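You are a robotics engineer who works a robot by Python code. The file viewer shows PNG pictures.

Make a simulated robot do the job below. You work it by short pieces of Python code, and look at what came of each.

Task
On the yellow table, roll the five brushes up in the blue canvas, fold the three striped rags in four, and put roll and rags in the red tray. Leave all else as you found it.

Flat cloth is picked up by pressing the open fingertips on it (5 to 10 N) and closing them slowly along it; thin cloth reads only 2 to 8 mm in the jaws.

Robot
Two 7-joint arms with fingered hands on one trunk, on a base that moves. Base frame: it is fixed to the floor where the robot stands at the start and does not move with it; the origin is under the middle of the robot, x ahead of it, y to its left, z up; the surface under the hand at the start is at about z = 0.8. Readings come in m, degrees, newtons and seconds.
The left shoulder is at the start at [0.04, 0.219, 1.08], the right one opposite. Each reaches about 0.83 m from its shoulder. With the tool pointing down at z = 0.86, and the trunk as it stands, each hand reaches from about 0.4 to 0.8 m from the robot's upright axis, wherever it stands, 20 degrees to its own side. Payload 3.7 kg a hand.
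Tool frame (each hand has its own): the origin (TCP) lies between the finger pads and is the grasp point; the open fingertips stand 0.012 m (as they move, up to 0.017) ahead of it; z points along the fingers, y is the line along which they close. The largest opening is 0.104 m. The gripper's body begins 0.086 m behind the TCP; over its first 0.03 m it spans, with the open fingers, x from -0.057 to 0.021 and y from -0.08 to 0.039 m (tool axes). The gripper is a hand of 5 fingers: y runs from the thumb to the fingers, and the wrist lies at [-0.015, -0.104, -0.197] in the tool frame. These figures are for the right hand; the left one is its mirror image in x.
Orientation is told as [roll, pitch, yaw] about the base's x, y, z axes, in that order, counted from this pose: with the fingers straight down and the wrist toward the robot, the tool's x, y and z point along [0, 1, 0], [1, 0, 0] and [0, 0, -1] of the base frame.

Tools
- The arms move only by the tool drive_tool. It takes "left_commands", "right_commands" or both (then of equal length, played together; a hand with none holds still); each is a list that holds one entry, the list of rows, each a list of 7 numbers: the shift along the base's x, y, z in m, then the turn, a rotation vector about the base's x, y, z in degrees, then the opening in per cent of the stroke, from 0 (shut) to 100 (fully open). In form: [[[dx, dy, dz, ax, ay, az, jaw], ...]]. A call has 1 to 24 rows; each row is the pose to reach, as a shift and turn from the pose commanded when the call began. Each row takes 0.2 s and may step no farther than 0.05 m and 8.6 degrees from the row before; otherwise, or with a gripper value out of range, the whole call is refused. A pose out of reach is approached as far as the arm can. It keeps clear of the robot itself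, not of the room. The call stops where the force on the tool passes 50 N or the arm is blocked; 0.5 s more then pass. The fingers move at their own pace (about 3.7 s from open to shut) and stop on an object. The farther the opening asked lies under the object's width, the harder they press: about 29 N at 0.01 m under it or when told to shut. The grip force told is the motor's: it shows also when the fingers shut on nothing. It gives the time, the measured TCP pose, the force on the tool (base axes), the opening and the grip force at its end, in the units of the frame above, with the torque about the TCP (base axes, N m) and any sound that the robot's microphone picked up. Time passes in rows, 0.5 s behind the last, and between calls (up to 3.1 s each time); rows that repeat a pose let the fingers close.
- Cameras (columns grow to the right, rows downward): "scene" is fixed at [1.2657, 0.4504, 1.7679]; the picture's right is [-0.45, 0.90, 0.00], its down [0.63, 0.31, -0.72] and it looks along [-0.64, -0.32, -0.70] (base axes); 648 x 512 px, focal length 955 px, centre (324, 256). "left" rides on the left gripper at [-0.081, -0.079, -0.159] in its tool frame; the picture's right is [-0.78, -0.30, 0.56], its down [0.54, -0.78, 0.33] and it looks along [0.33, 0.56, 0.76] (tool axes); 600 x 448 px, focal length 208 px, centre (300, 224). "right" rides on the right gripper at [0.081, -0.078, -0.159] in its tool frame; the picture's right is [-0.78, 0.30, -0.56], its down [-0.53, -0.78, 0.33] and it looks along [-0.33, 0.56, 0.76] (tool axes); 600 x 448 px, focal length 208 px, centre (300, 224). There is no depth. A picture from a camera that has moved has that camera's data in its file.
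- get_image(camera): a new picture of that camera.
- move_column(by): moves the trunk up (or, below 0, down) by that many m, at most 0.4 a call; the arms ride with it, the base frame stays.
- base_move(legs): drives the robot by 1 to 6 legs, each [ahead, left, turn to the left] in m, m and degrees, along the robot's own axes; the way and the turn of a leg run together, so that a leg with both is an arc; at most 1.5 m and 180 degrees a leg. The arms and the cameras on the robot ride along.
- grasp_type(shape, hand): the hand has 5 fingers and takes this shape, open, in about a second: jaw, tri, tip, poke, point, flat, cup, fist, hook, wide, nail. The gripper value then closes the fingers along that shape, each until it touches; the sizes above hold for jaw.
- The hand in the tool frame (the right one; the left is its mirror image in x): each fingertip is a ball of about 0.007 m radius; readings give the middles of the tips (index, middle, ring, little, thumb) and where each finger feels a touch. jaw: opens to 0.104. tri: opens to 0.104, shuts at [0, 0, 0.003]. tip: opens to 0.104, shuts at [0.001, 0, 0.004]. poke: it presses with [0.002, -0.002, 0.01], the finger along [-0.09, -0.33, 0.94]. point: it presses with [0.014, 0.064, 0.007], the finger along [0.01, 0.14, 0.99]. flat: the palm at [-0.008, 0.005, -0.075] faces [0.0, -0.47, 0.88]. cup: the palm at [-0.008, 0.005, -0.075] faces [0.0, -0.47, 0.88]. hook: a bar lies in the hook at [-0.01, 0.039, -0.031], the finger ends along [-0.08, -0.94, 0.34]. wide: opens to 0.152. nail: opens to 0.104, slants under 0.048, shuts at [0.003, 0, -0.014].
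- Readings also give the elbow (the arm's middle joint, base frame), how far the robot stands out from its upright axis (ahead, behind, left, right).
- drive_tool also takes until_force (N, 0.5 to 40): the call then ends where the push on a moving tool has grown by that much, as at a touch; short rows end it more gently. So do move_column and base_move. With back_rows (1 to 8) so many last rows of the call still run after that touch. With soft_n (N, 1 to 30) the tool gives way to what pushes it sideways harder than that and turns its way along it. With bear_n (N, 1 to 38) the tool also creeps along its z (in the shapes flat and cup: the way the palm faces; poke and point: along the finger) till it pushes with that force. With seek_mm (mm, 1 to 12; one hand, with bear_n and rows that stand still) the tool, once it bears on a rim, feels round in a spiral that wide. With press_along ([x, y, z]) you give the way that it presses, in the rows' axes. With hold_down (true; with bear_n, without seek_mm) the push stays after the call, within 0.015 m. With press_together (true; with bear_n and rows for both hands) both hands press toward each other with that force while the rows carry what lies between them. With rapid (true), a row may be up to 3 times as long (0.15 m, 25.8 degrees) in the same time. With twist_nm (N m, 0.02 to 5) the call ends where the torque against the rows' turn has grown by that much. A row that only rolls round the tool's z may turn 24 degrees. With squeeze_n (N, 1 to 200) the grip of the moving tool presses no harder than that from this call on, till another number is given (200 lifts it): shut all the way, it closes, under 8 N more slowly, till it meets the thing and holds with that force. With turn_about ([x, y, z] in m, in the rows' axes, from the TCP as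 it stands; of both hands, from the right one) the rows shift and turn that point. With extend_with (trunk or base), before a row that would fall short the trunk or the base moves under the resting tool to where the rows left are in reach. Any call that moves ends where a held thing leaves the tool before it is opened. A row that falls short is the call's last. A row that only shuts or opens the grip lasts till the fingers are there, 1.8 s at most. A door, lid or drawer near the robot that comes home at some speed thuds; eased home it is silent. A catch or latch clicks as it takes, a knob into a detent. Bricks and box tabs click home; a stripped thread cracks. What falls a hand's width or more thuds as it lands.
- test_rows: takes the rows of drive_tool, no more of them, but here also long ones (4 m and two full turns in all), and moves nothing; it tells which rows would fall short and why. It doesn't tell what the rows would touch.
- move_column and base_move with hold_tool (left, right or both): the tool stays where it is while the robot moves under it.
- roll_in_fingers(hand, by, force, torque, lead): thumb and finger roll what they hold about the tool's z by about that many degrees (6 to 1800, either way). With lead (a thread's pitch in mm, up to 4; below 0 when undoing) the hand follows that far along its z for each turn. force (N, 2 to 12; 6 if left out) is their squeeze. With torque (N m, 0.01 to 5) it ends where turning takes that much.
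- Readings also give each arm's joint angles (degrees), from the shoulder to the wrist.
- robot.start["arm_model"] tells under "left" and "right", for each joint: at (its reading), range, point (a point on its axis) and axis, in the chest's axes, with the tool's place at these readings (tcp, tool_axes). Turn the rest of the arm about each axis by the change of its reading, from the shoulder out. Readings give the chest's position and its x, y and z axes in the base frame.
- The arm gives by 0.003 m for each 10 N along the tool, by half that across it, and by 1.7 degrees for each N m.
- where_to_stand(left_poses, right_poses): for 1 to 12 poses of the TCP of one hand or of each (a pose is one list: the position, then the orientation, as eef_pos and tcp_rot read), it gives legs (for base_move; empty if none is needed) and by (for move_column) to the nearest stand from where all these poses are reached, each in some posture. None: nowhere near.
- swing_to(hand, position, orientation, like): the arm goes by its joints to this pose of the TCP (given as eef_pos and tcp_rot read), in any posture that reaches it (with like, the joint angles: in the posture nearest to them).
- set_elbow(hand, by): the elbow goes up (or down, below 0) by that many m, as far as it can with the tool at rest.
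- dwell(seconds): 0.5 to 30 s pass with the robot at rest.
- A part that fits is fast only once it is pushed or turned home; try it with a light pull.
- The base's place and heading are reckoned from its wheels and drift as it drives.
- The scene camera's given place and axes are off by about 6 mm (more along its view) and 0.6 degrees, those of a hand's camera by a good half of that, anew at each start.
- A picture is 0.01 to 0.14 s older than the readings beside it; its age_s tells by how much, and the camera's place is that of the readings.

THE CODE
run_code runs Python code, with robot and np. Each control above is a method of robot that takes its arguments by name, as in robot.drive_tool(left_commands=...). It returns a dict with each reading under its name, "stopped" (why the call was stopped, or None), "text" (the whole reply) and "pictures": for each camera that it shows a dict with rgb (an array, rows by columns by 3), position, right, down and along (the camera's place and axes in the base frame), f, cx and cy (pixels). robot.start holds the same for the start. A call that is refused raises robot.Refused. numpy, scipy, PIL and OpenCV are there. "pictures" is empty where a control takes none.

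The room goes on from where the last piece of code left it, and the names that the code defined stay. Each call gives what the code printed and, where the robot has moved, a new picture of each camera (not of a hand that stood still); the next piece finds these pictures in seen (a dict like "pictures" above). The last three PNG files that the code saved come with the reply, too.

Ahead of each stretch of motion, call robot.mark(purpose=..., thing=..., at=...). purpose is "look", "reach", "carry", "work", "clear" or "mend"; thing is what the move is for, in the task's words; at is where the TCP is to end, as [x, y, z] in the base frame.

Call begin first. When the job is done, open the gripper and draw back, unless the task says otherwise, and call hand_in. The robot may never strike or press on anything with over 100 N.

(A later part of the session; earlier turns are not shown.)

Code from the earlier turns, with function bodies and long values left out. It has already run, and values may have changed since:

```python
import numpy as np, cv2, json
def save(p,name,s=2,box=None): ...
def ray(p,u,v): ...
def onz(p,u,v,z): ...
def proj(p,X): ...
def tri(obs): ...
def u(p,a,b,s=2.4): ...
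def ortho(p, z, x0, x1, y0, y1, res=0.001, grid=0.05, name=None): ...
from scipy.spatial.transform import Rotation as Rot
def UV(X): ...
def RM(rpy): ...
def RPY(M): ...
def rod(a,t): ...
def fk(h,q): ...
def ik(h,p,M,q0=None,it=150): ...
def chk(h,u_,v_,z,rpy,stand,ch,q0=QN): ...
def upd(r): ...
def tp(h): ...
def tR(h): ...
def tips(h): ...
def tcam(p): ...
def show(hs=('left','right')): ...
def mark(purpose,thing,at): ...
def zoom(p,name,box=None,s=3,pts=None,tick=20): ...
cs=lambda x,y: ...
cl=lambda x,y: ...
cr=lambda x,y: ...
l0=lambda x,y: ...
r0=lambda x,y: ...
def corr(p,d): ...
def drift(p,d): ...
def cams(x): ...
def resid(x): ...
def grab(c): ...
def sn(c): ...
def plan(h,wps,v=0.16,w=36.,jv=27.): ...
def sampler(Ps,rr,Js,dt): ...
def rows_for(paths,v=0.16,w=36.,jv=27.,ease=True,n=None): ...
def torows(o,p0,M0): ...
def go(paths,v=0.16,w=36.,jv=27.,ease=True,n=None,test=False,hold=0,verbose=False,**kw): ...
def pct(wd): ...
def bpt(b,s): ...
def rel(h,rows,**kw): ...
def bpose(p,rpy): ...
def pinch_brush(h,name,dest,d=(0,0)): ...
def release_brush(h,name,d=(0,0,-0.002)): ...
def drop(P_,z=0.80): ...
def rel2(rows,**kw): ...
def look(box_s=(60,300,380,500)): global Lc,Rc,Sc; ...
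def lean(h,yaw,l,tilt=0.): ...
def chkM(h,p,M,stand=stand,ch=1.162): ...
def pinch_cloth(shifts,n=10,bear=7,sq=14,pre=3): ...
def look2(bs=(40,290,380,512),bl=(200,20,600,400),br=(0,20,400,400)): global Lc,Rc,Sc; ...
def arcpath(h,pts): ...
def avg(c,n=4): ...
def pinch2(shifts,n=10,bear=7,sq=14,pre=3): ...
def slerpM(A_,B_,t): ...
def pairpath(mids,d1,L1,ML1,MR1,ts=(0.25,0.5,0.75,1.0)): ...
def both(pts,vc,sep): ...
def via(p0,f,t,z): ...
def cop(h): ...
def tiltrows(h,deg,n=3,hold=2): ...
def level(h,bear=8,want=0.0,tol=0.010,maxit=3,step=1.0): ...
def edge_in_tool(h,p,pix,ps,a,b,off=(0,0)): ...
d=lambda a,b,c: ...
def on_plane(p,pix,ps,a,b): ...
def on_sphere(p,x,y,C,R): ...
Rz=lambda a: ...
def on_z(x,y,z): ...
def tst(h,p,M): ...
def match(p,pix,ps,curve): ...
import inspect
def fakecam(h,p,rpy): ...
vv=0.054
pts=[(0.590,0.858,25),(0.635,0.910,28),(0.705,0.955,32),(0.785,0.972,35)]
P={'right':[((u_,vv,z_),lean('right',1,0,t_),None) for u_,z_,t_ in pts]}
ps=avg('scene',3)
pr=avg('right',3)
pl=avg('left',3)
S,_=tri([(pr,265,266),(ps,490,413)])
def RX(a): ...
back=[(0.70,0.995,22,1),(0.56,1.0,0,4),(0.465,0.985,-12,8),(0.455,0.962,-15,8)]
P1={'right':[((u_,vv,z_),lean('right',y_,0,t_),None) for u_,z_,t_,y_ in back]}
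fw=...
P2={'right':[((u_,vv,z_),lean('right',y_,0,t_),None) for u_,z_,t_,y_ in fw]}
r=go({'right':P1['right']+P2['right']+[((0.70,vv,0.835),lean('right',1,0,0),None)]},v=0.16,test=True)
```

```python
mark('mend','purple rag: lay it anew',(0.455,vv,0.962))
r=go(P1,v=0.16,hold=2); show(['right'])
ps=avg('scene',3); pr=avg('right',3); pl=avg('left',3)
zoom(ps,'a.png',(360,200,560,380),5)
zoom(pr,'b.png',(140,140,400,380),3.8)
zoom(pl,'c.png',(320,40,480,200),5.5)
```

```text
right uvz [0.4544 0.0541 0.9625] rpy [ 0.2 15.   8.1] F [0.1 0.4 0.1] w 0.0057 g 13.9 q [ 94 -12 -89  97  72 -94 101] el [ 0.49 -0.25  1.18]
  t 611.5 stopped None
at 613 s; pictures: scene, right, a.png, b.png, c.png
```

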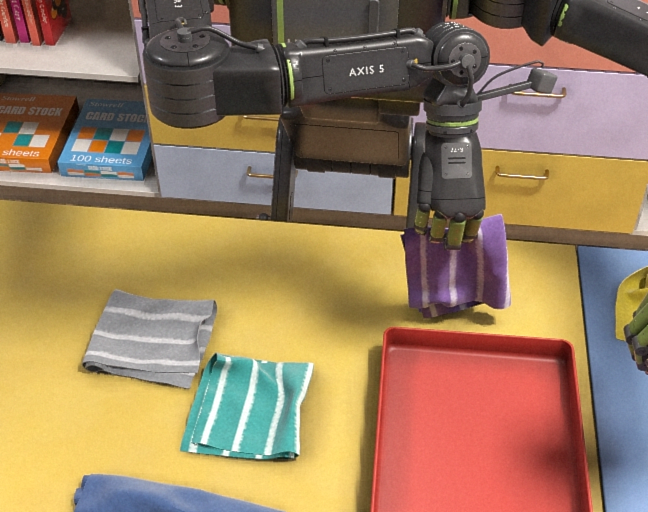

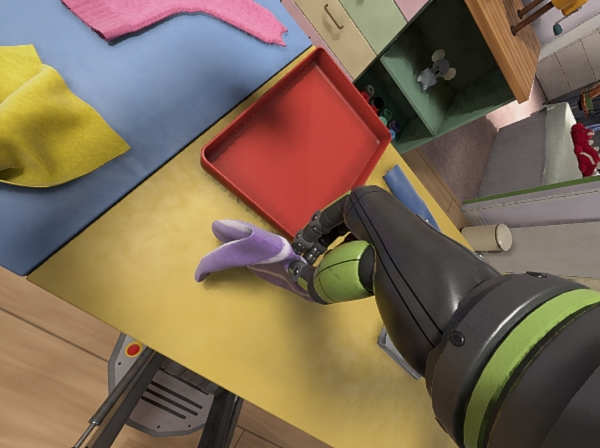

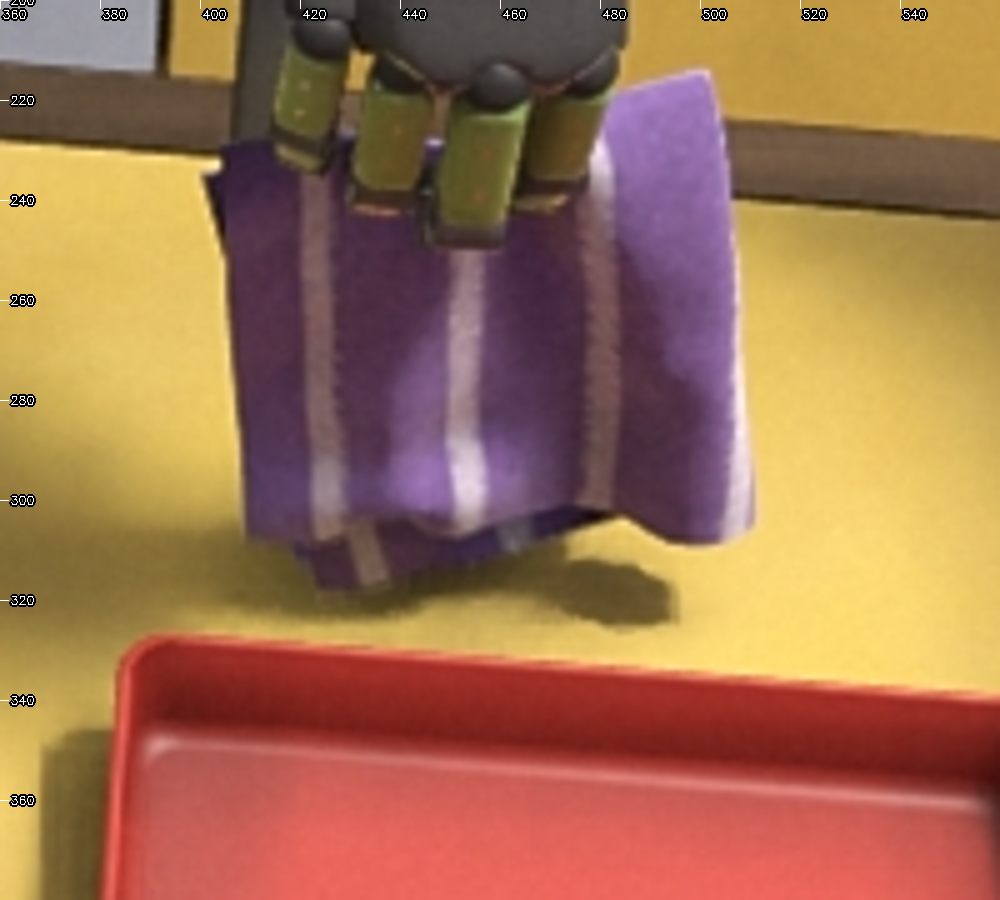

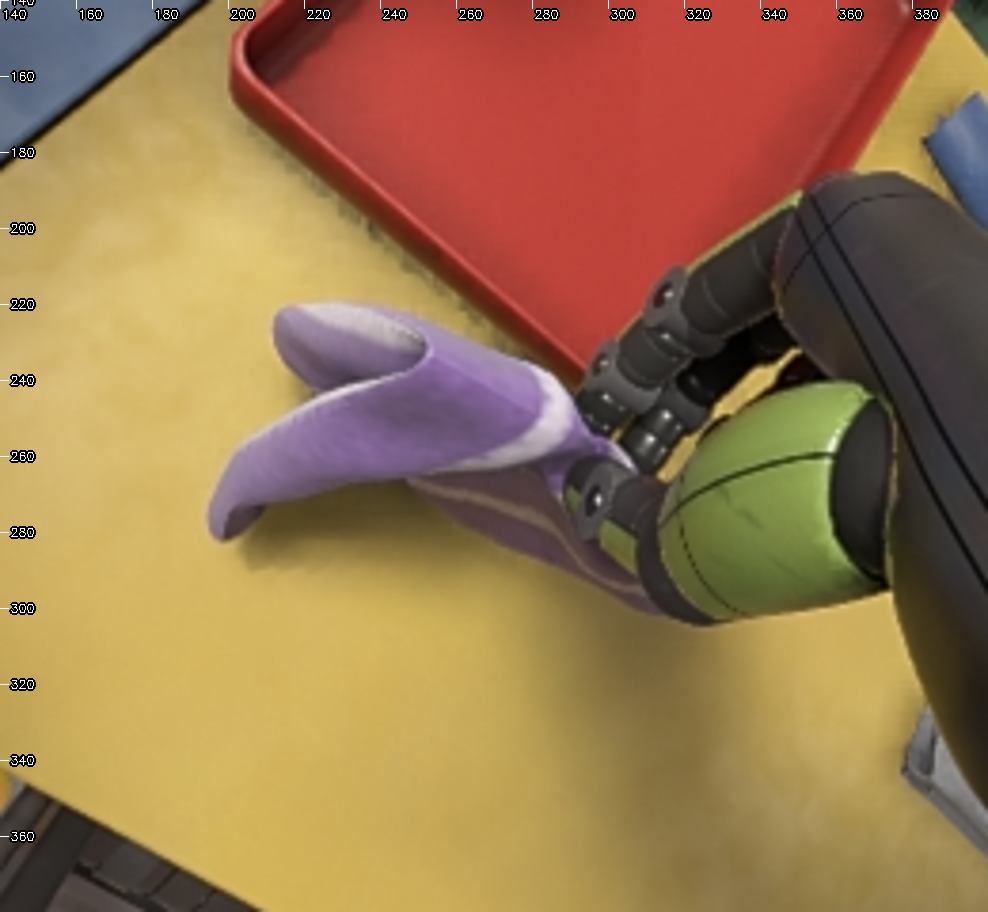

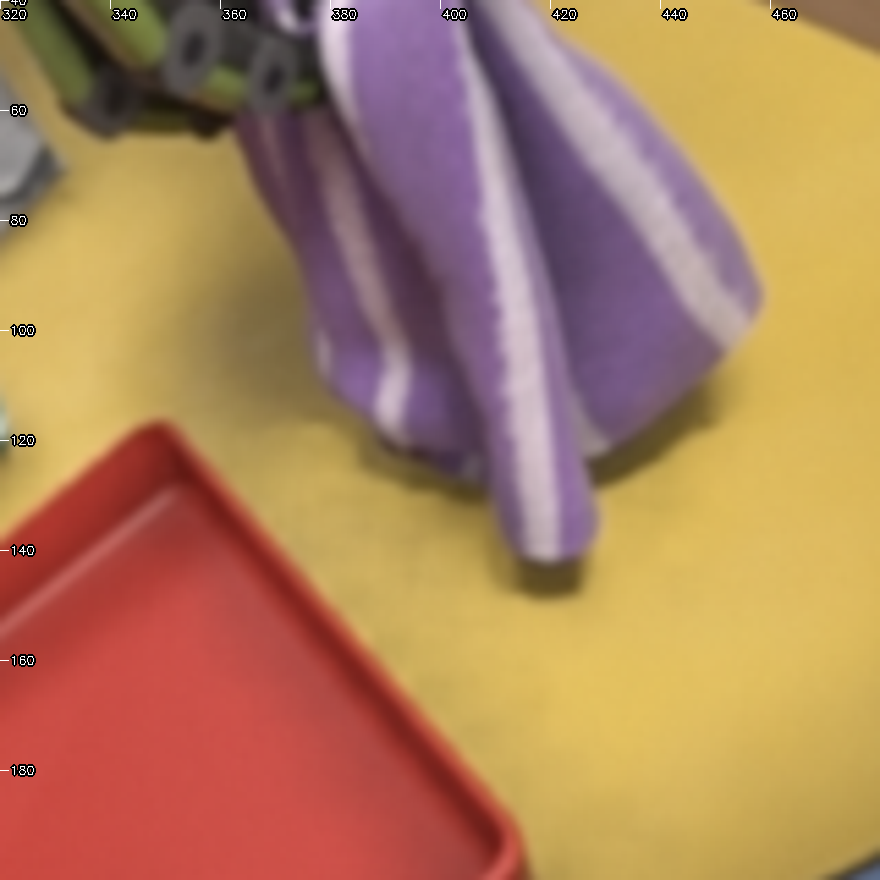

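```python
fw=[(0.492,0.943,-15,5),(0.555,0.926,-15,2),(0.603,0.901,-16,1),(0.642,0.870,-17,1),(0.666,0.846,-18,1),(0.678,0.832,-18,1)]
P2={'right':[((u_,vv,z_),lean('right',y_,0,t_),None) for u_,z_,t_,y_ in fw]}
r=go(P2,v=0.09,test=True)
if 'every row' in r['text']:
    mark('carry','purple rag',(0.678,vv,0.832))
    r=go(P2,v=0.09,hold=1); show(['right'])
ps=avg('scene',3); pr=avg('right',3); pl=avg('left',3)
zoom(ps,'a.png',(350,290,600,500),4)
zoom(pr,'b.png',(120,150,400,440),3.3)
zoom(pl,'c.png',(240,90,420,250),5.5)
```

```text
16 rows: right hand would fall short: row 16 (row 16: joint 2 at its end (1 is at the shoulder); short by 0.008 m and 0.0 degrees; the last pose is in reach with the trunk moved by -0.05 m; with extend_with the robot looks for a place from which the rows are in reach)
right fingertips at the last pose, as now bent (base frame): [[0.628, 0.283, 0.826], [0.635, 0.267, 0.826], [0.637, 0.251, 0.83], [0.647, 0.238, 0.841], [0.618, 0.272, 0.833]]
at 613 s; pictures: scene, a.png, b.png, c.png
```

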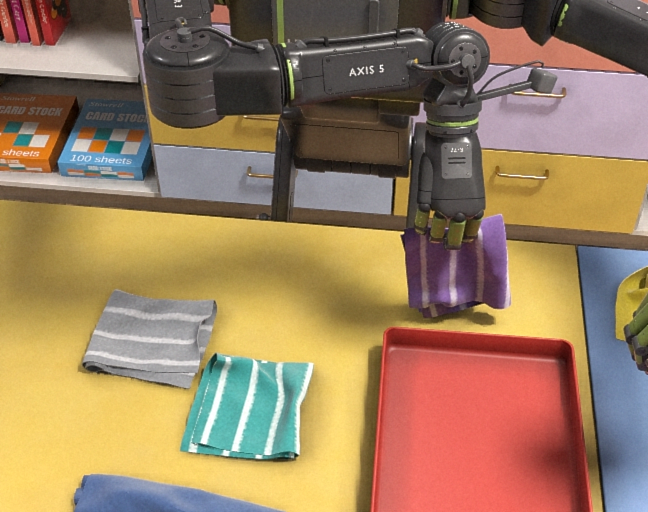

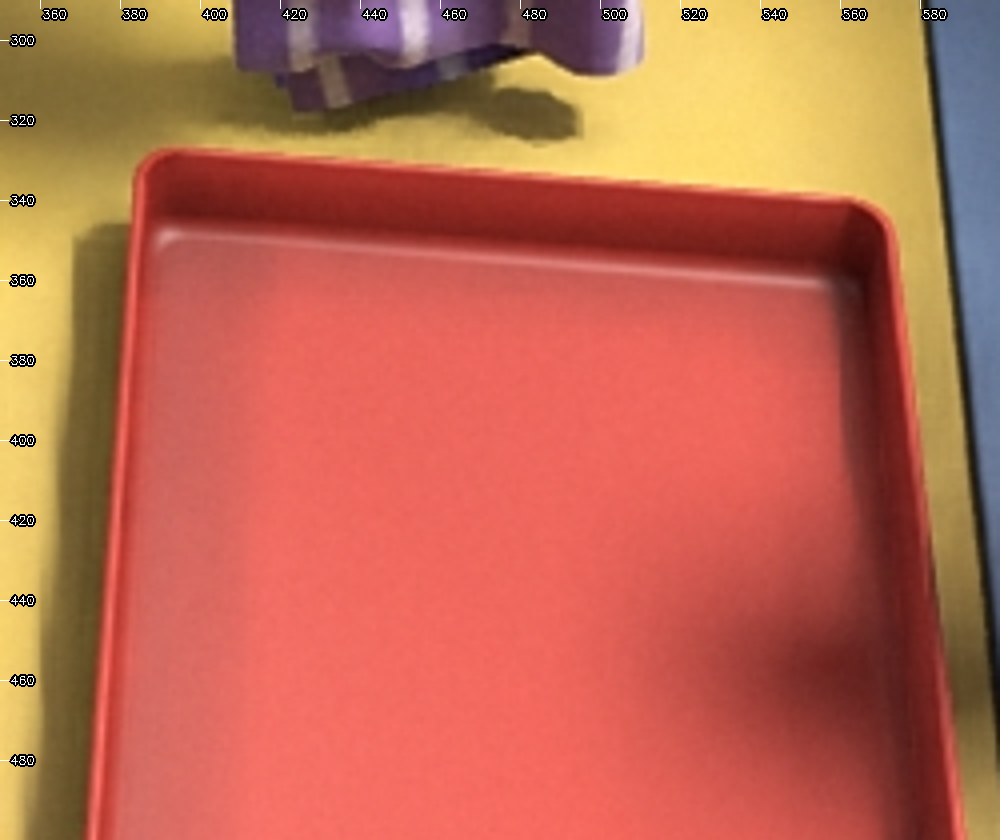

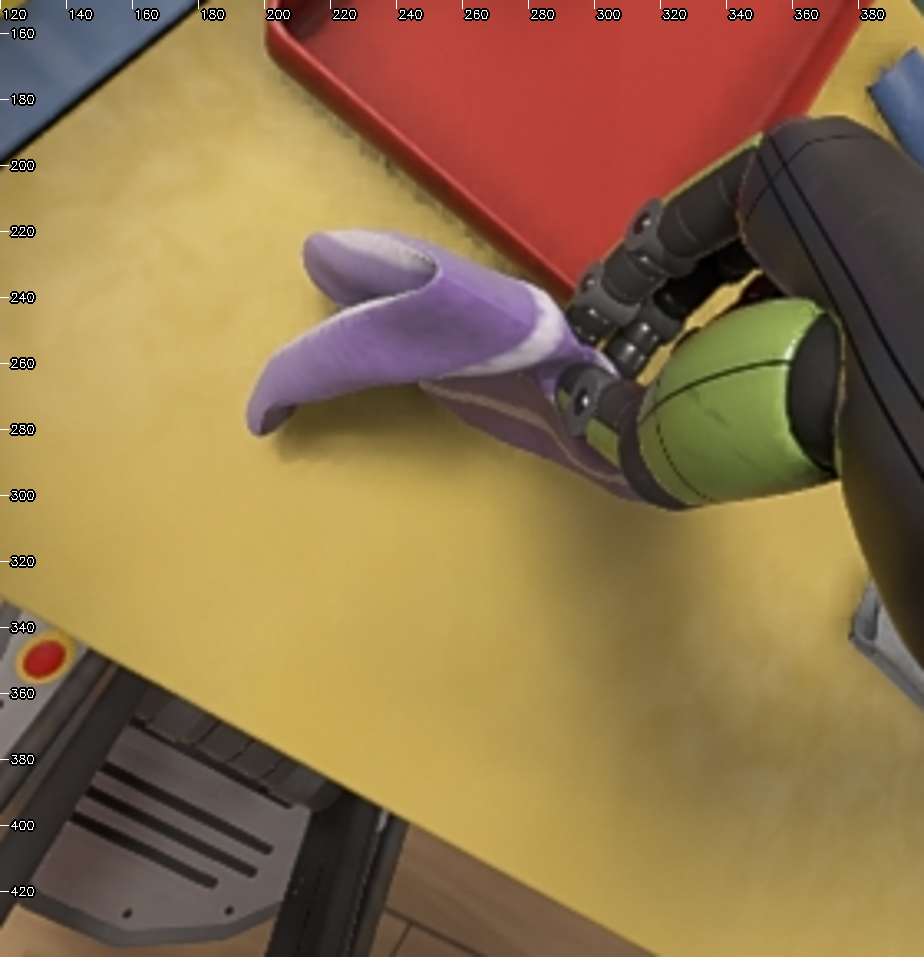

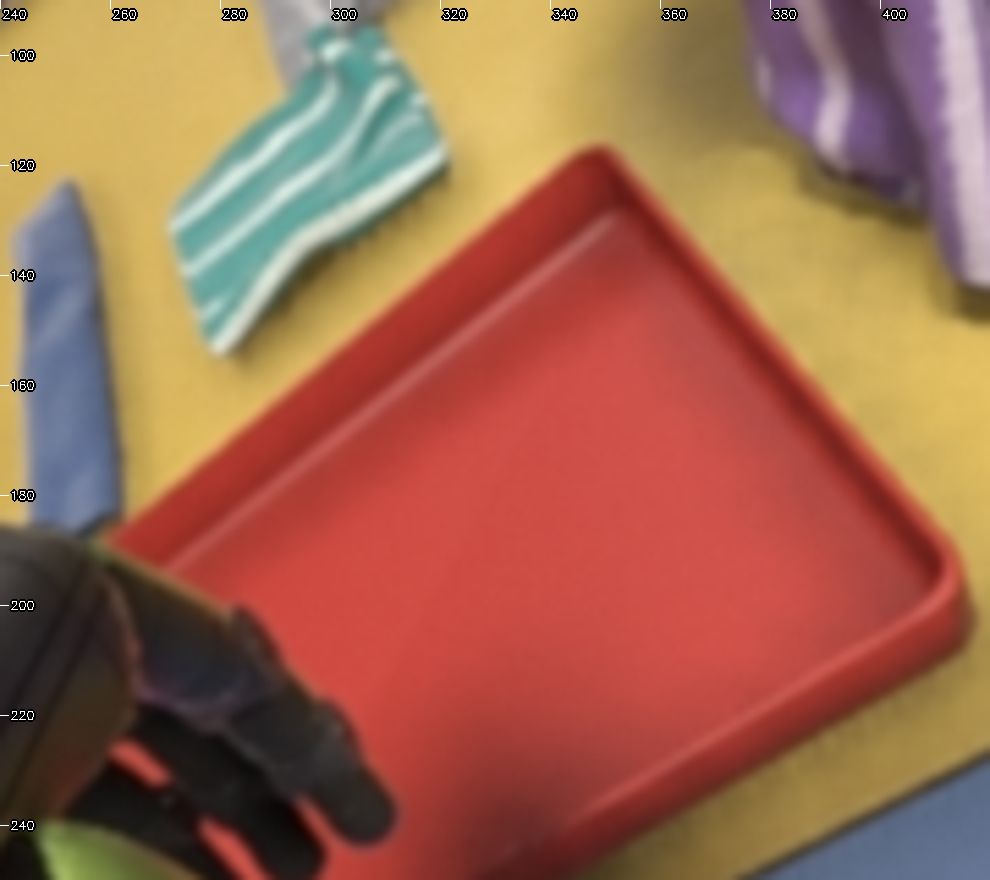

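```python
fw=[(0.492,0.943,-15,5,1),(0.555,0.926,-15,2,3),(0.603,0.901,-15,1,4),(0.642,0.870,-15,1,5),(0.666,0.846,-14,1,5),(0.678,0.832,-13,1,5)]
P2={'right':[((u_,vv,z_),RX(x_)@lean('right',y_,0,t_),None) for u_,z_,t_,y_,x_ in fw]}
RL=[((0.688,vv,0.831),RX(5)@lean('right',1,0,-7),pct(0.016)),((0.708,vv,0.832),RX(5)@lean('right',1,0,4),pct(0.032)),((0.728,vv,0.838),RX(5)@lean('right',1,0,12),pct(0.032)),((0.728,vv-0.005,0.88),RX(5)@lean('right',1,0,12),pct(0.032))]
r=go({'right':P2['right']+RL},v=0.09,test=True)
r2=go(P2,v=0.09,test=True)
if 'every row' in r2['text']:
    mark('carry','purple rag',(0.678,vv,0.832))
    r=go(P2,v=0.09,hold=1); show(['right'])
    ps=avg('scene',3); pr=avg('right',3); pl=avg('left',3)
    zoom(ps,'a.png',(350,290,600,500),4)
    zoom(pr,'b.png',(120,150,400,440),3.3)
    zoom(pl,'c.png',(240,90,420,250),5.5)
```

```text
25 rows: every row is in reach
right fingertips at the last pose, as now bent (base frame): [[0.678, 0.295, 0.879], [0.685, 0.28, 0.878], [0.686, 0.263, 0.879], [0.691, 0.247, 0.889], [0.668, 0.284, 0.878]]
16 rows: every row is in reach
right fingertips at the last pose, as now bent (base frame): [[0.628, 0.283, 0.828], [0.635, 0.268, 0.826], [0.637, 0.251, 0.828], [0.647, 0.237, 0.838], [0.618, 0.272, 0.832]]
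right uvz [0.6788 0.0537 0.8316] rpy [ 5.1 12.6  2.1] F [-0.3  0.1  0.2] w 0.0057 g 13.6 q [ 77 -16 -93  47  60 -67  70] el [ 0.47 -0.24  1.09]
  t 617.0 stopped None
at 617 s; pictures: scene, right, a.png, b.png, c.png
```

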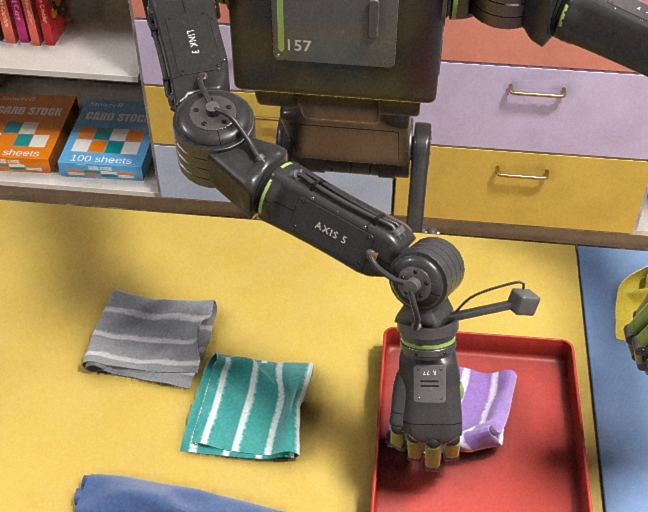

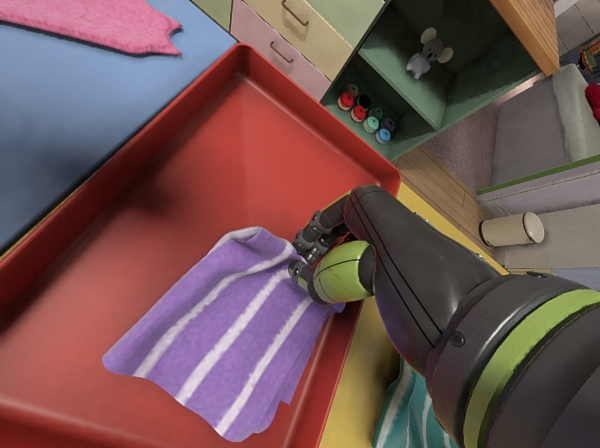

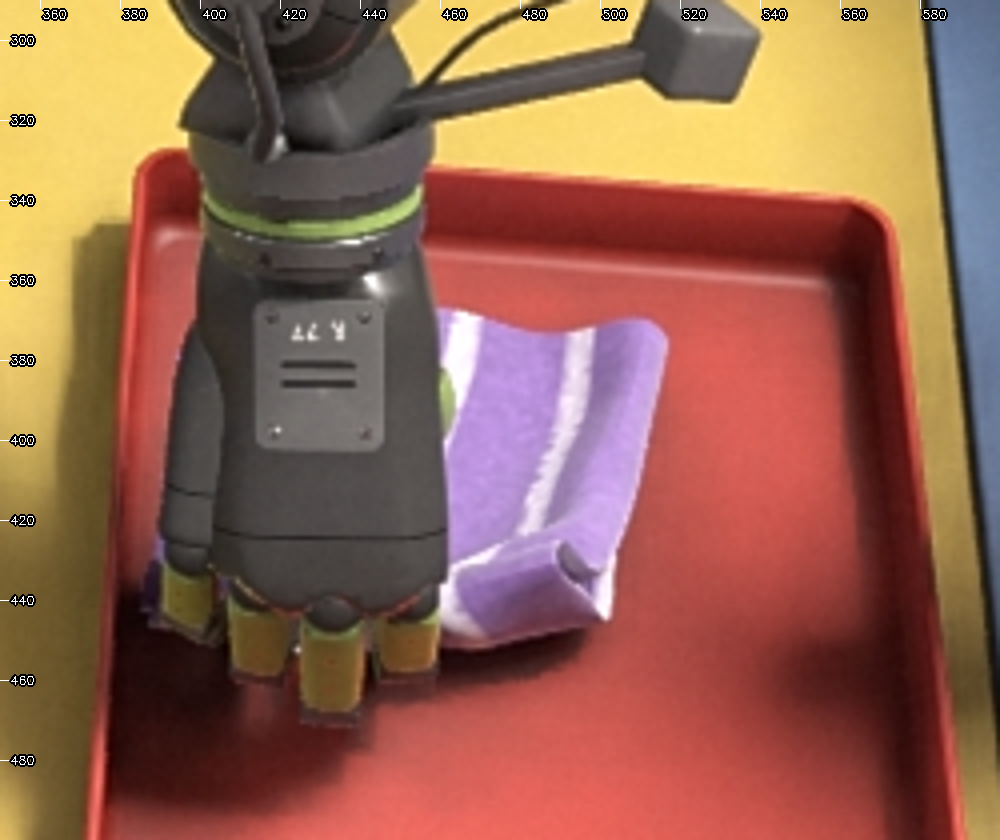

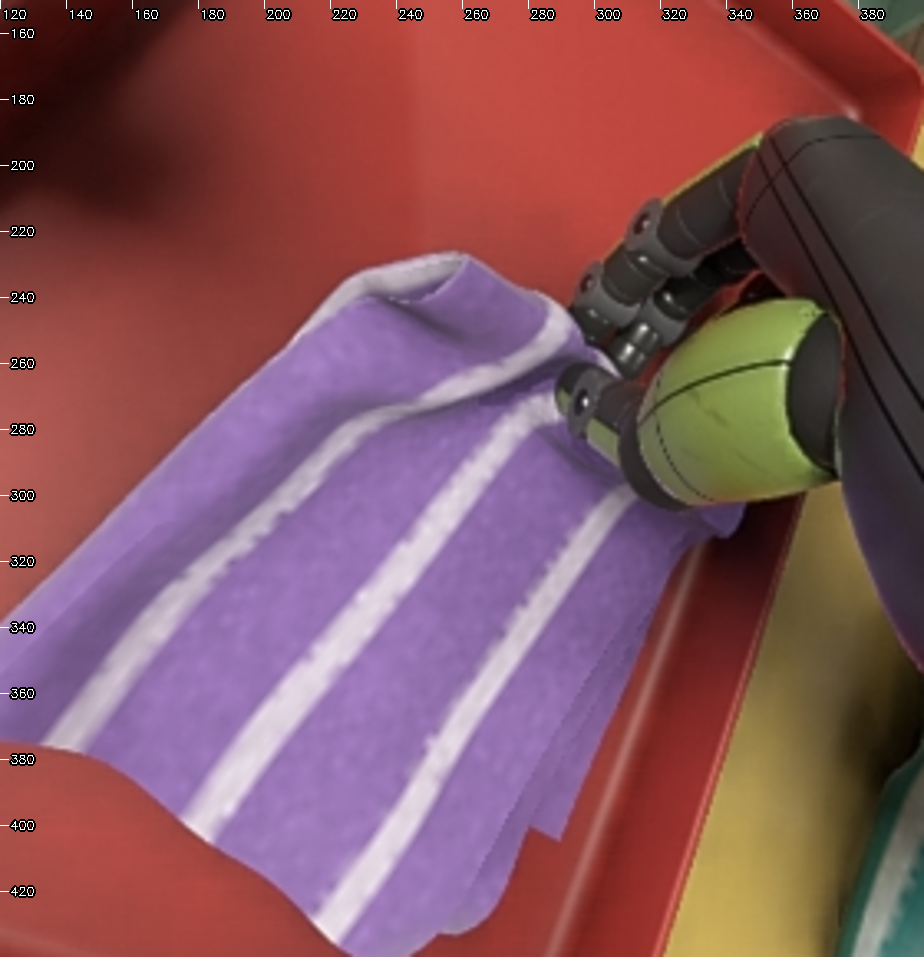

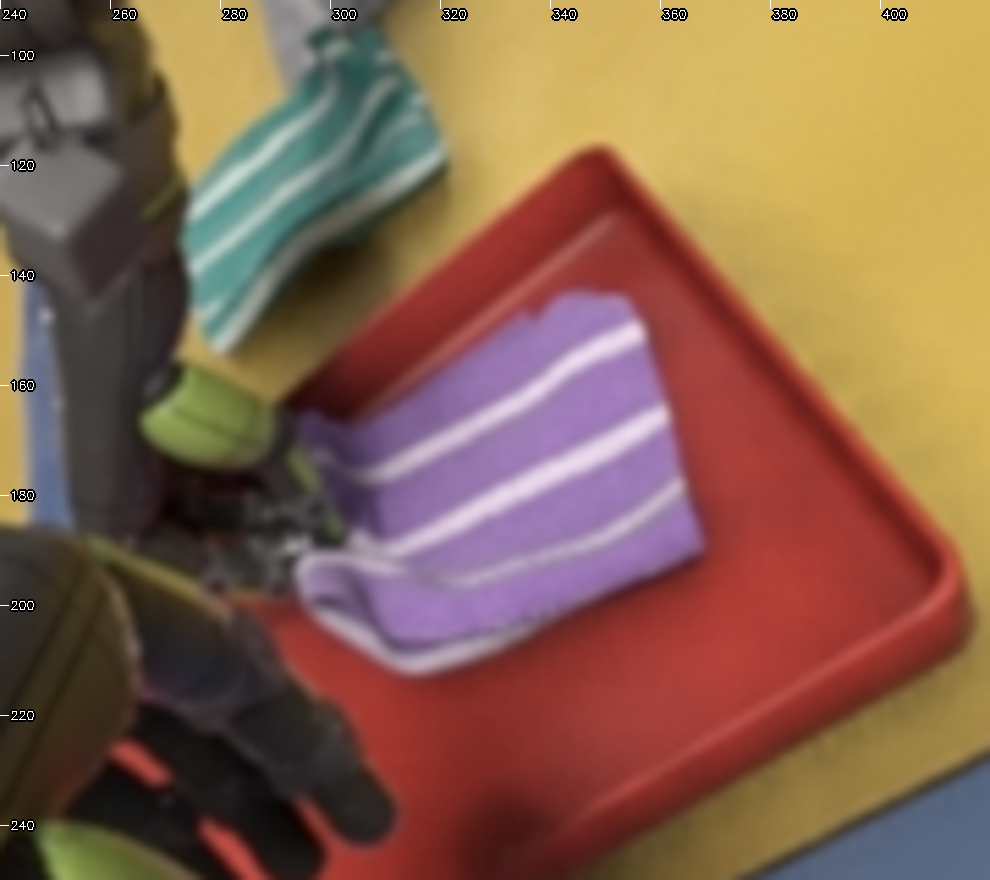

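```python
RL=[((0.688,0.056,0.831),RX(5)@lean('right',1,0,-6),pct(0.016)),((0.706,0.068,0.832),RX(7)@lean('right',1,0,6),pct(0.032)),((0.728,0.083,0.834),RX(8)@lean('right',1,0,16),pct(0.032)),((0.732,0.075,0.875),RX(6)@lean('right',5,0,16),pct(0.032)),((0.70,0.0,0.915),RX(2)@lean('right',20,0,10),pct(0.034))]
r=go({'right':RL},v=0.07,test=True)
if 'every row' in r['text']:
    mark('clear','purple rag',(0.70,0.0,0.915))
    r=go({'right':RL},v=0.08); show(['right'])
    ps=avg('scene',3); pr=avg('right',3); pl=avg('left',3)
    zoom(ps,'a.png',(350,290,600,512),4)
    zoom(pr,'b.png',(60,150,400,448),3)
    zoom(pl,'c.png',(240,90,420,250),5.5)
```

```text
19 rows: every row is in reach
right fingertips at the last pose, as now bent (base frame): [[0.664, 0.242, 0.914], [0.676, 0.229, 0.914], [0.682, 0.213, 0.915], [0.692, 0.2, 0.927], [0.658, 0.227, 0.913]]
right uvz [ 6.994e-01 -2.000e-04  9.154e-01] rpy [  2.  -10.8  19.6] F [-0.1  0.1  0.2] w 0.0338 g 0.0 q [ 78   6 -87  84  35 -66  68] el [ 0.49 -0.35  1.09]
  t 620.7 stopped None
at 621 s; pictures: scene, right, a.png, b.png, c.png
```

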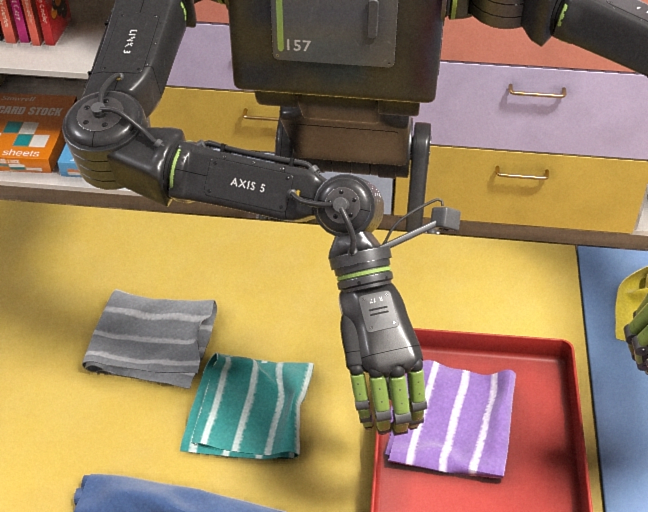

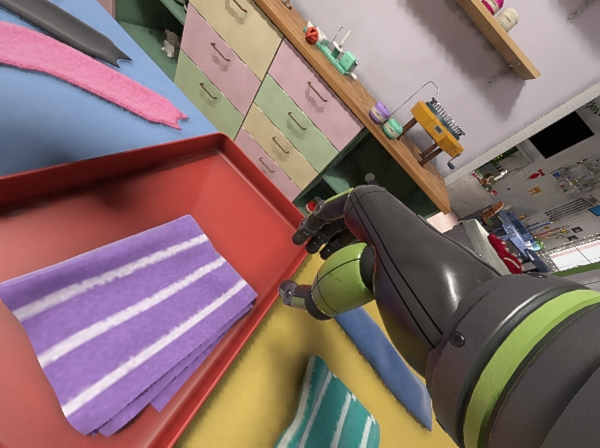

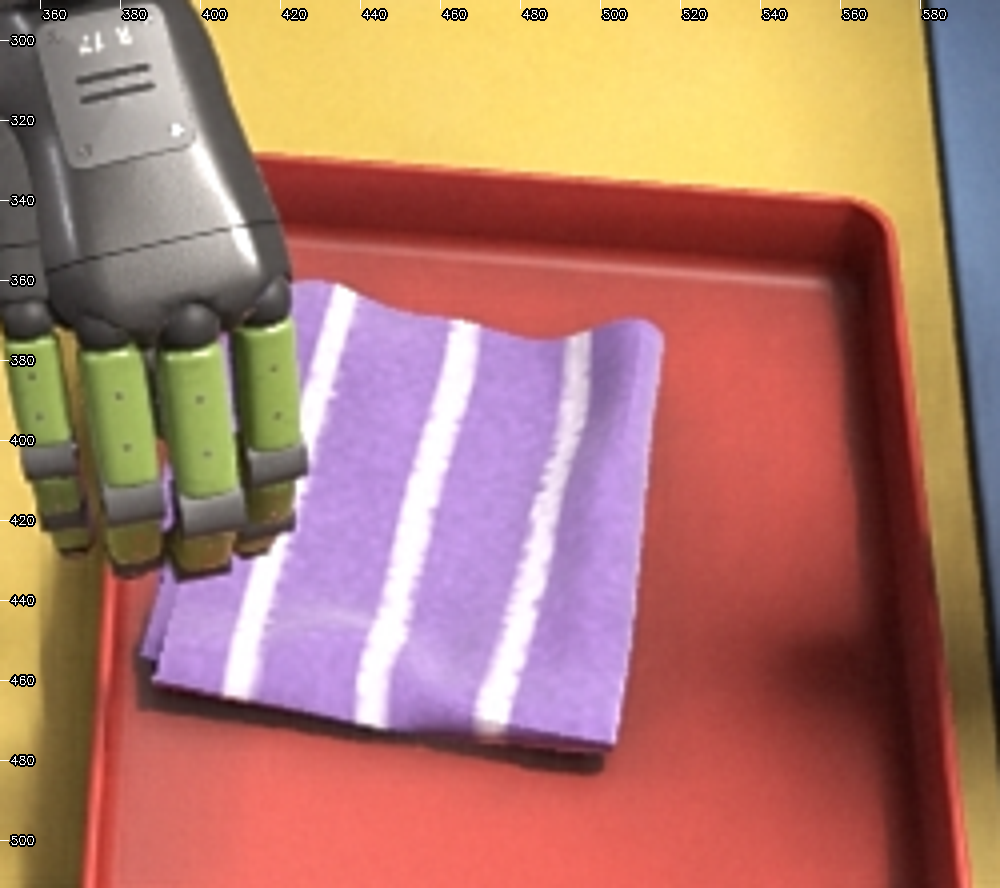

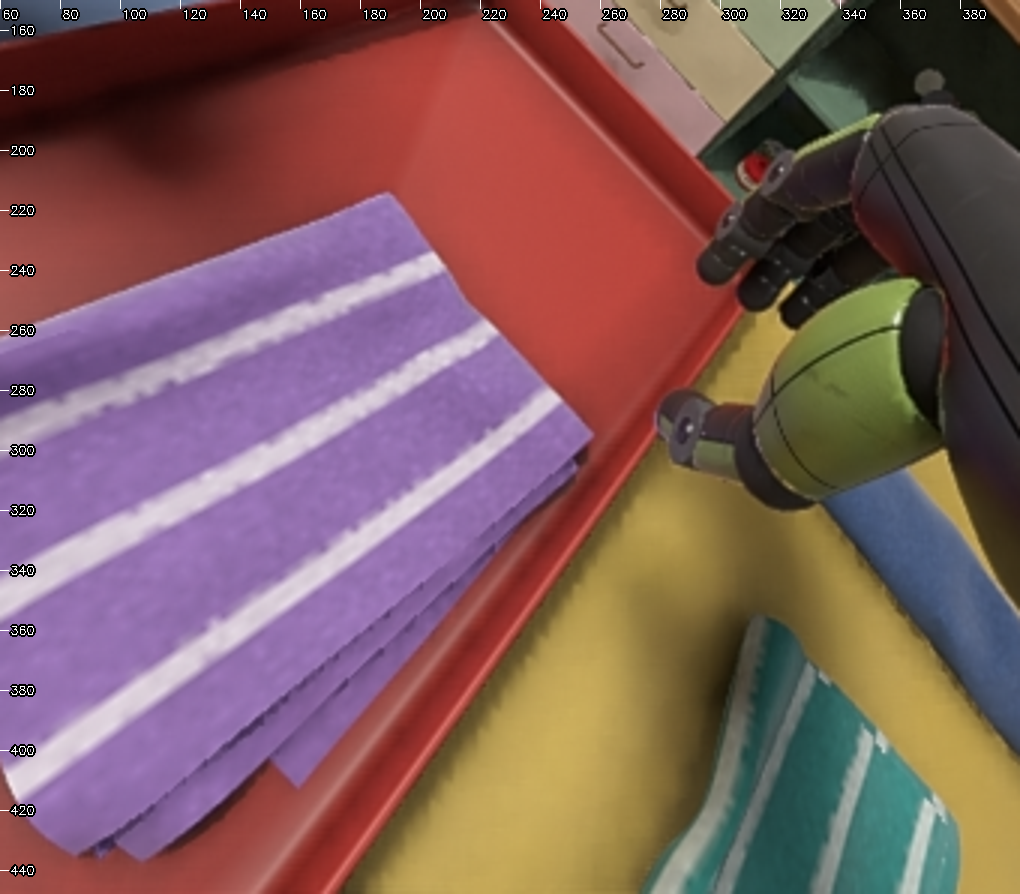

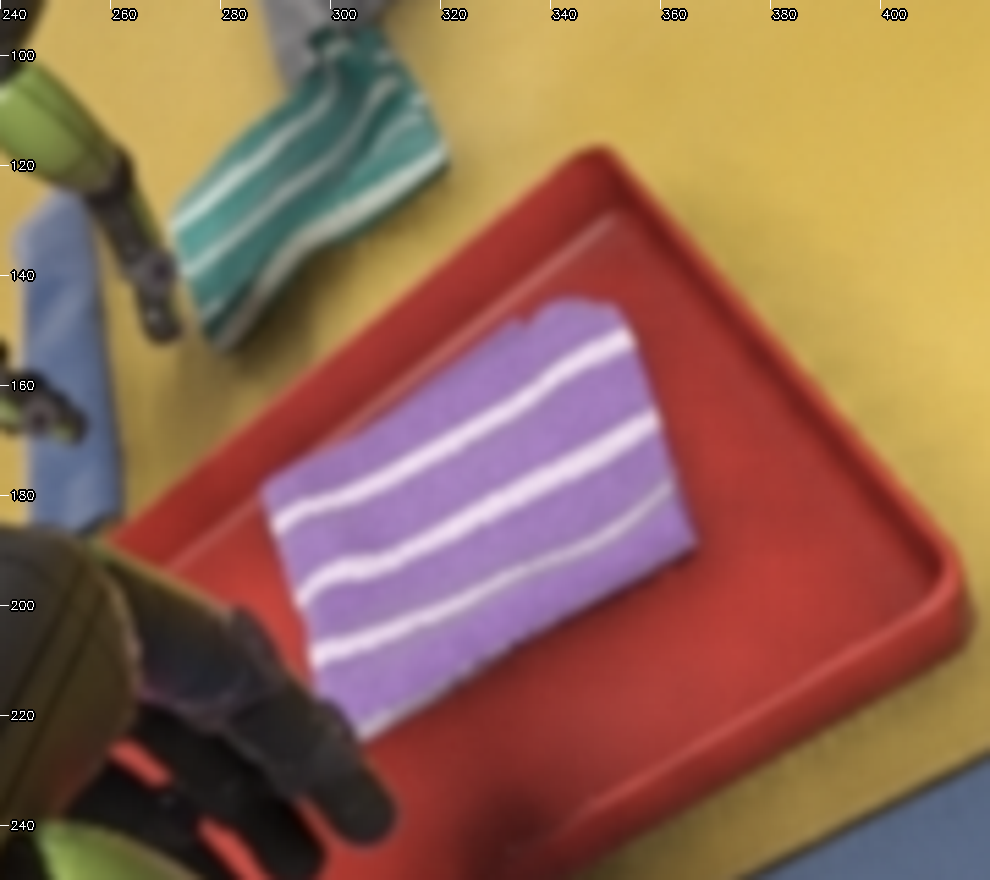

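```python
for q in [(503,477),(515,372),(387,460)]: print(np.round(onz(ps,*q,0.812),4))
P={'right':[((0.625,-0.22,0.93),lean('right',58,0,6),None),((0.543,-0.403,0.89),lean('right',90,0,4),pct(0.036))],
   'left':[((0.635,0.07,0.945),lean('left',-89,0,2),None),((0.637,-0.116,0.89),lean('left',-90,0,4),pct(0.036))]}
r=go(P,v=0.2,w=38,test=True)
if 'every row' in r['text']:
    mark('reach','teal rag (left hand), grey rag (right hand)',(0.637,-0.116,0.89))
    r=go(P,v=0.2,w=38,hold=1); show(['left','right'])
    ps=avg('scene',3); pr=avg('right',3); pl=avg('left',3)
    ortho(pl,0.806,0.52,0.76,-0.30,-0.04,res=0.0003,grid=0.02,name='a.png')
    ortho(pr,0.806,0.42,0.66,-0.48,-0.22,res=0.0003,grid=0.02,name='b.png')
    zoom(ps,'c.png',(60,250,600,512),2.2)
```

```text
[0.7046 0.1344 0.812 ]
[0.5463 0.1504 0.812 ]
[ 6.985e-01 -6.000e-04  8.120e-01]
12 rows: every row is in reach
left fingertips at the last pose, as now bent (base frame): [[0.642, 0.076, 0.888], [0.658, 0.081, 0.888], [0.674, 0.087, 0.892], [0.689, 0.091, 0.904], [0.632, 0.124, 0.885]]
right fingertips at the last pose, as now bent (base frame): [[0.632, -0.18, 0.888], [0.648, -0.174, 0.888], [0.663, -0.168, 0.892], [0.677, -0.163, 0.904], [0.655, -0.224, 0.885]]
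left uvz [ 0.6375 -0.1159  0.8908] rpy [ -0.   -3.7 -89.9] F [-0.1  0.   0.6] w 0.0348 g 0.1 q [ 74  27 -80  82 103 -59 -44] el [0.46 0.23 1.08]
right uvz [ 0.5435 -0.4029  0.8895] rpy [-0.1 -4.  89.8] F [0.  0.  0.2] w 0.0354 g 0.0 q [ 71  73 -81 101 122 -65 -73] el [ 0.29 -0.64  1.13]
  t 624.5 stopped None
at 624 s; pictures: scene, right, left, a.png, b.png, c.png
```

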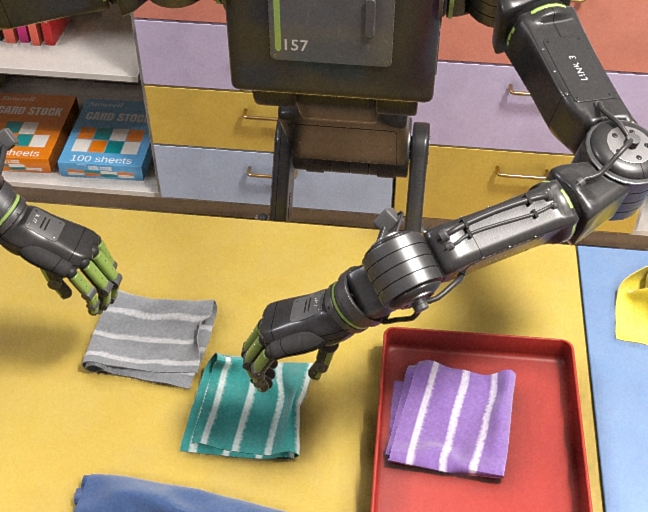

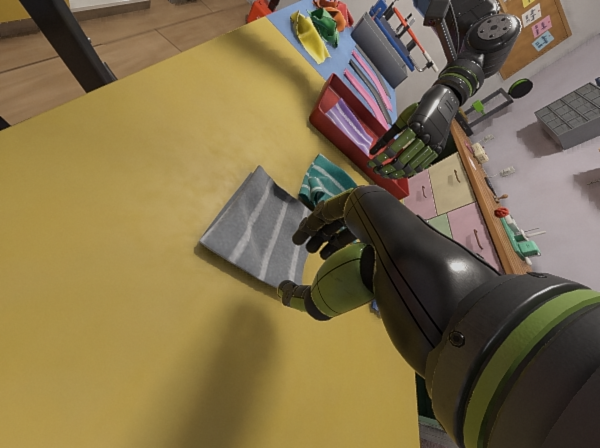

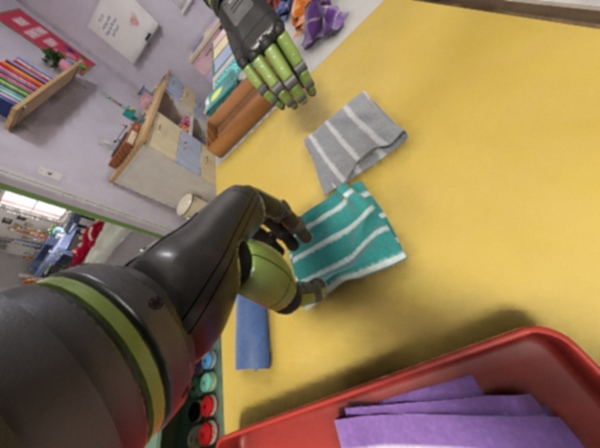

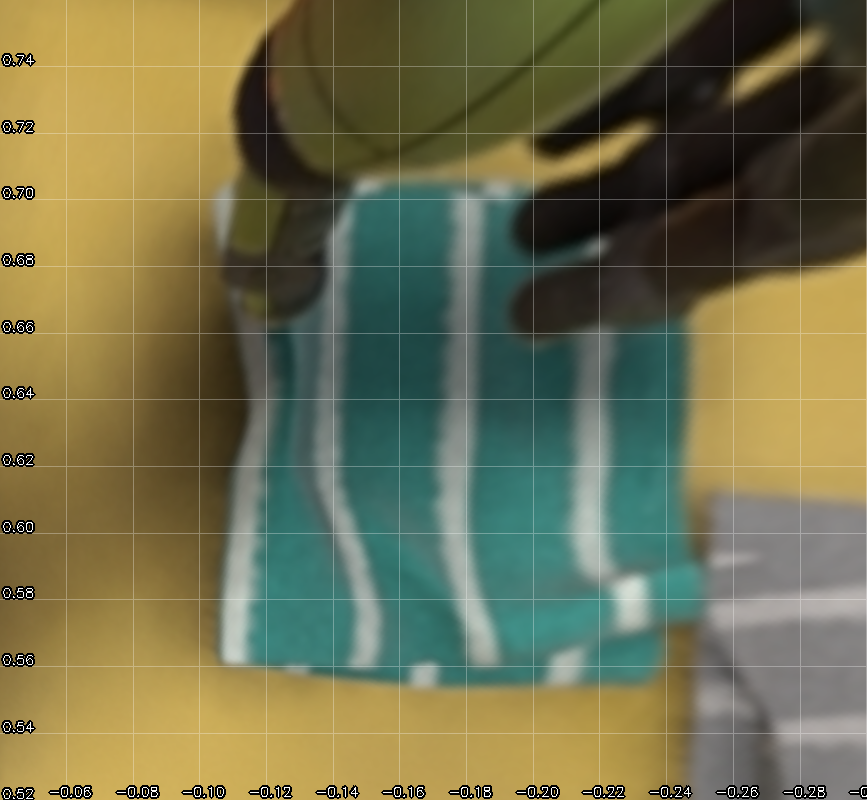

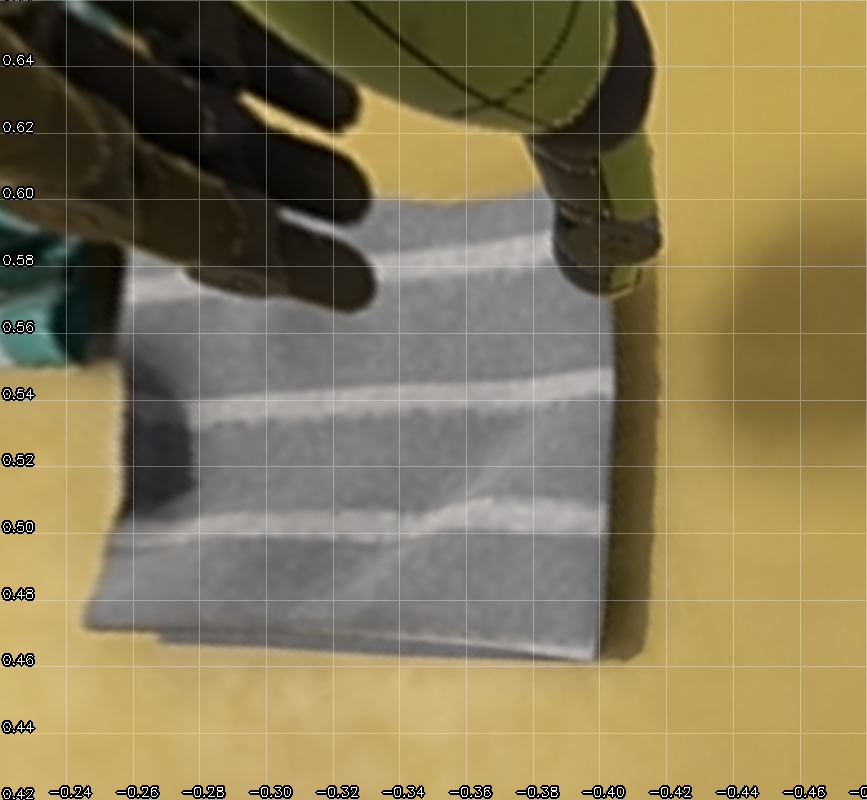

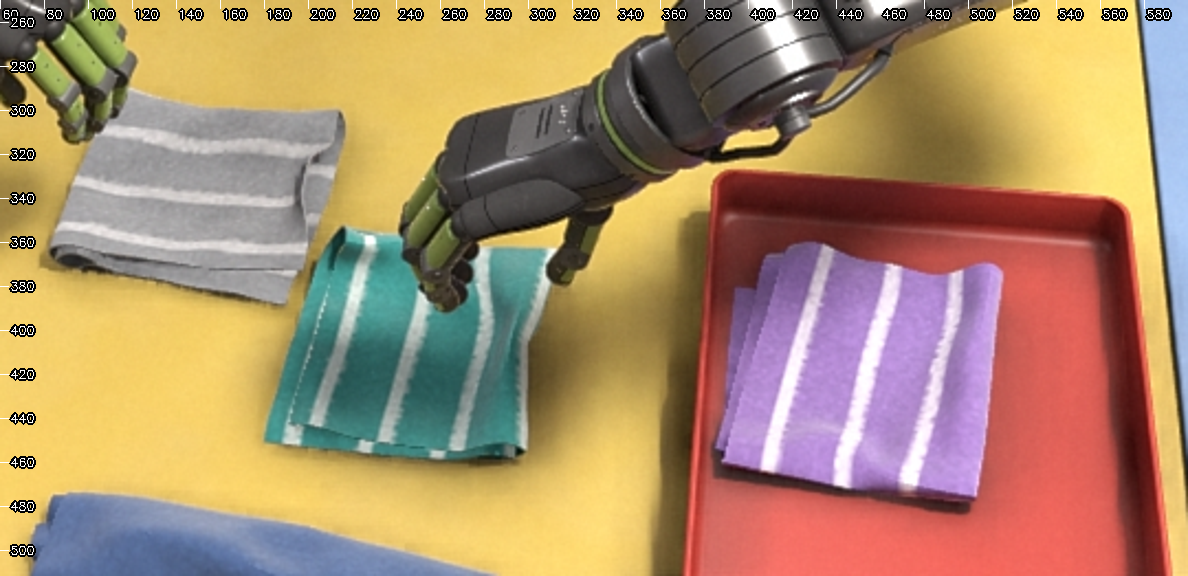

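```python
ML=lean('left',-90,0,4); MR=lean('right',87,0,5)
P={'left':[((0.631,-0.1235,0.85),ML,None),((0.631,-0.1245,0.8145),ML,None)],
   'right':[((0.533,-0.3905,0.85),MR,pct(0.040)),((0.533,-0.3895,0.8145),MR,pct(0.040))]}
mark('reach','teal rag (left hand), grey rag (right hand)',(0.631,-0.1245,0.8145))
r=go(P,v=0.08,hold=1); show(['left','right'])
ps=avg('scene',3); pr=avg('right',3); pl=avg('left',3)
T=tips('right'); zoom(pr,'a.png',(200,190,380,350),5,pts=np.vstack([T[[0,1,4]],[T[4][0],T[4][1],0.800]]),tick=10)
T=tips('left'); zoom(pl,'b.png',(240,180,420,340),5,pts=np.vstack([T[[0,1,4]],[T[4][0],T[4][1],0.800]]),tick=10)
zoom(ps,'c.png',(40,270,380,480),3.2)
```

```text
left uvz [ 0.6305 -0.1251  0.8136] rpy [  0.   -4.1 -90. ] F [-0.1  0.   0.7] w 0.0348 g 0.0 q [ 66  25 -81  78  99 -53 -49] el [0.45 0.21 1.04]
right uvz [ 0.5329 -0.3903  0.8145] rpy [ 0.2 -4.9 87.4] F [-0.1  0.1  1. ] w 0.0394 g 0.1 q [ 64  71 -86  99 121 -54 -78] el [ 0.3  -0.63  1.1 ]
  t 626.1 stopped None
at 626 s; pictures: scene, right, left, a.png, b.png, c.png
```

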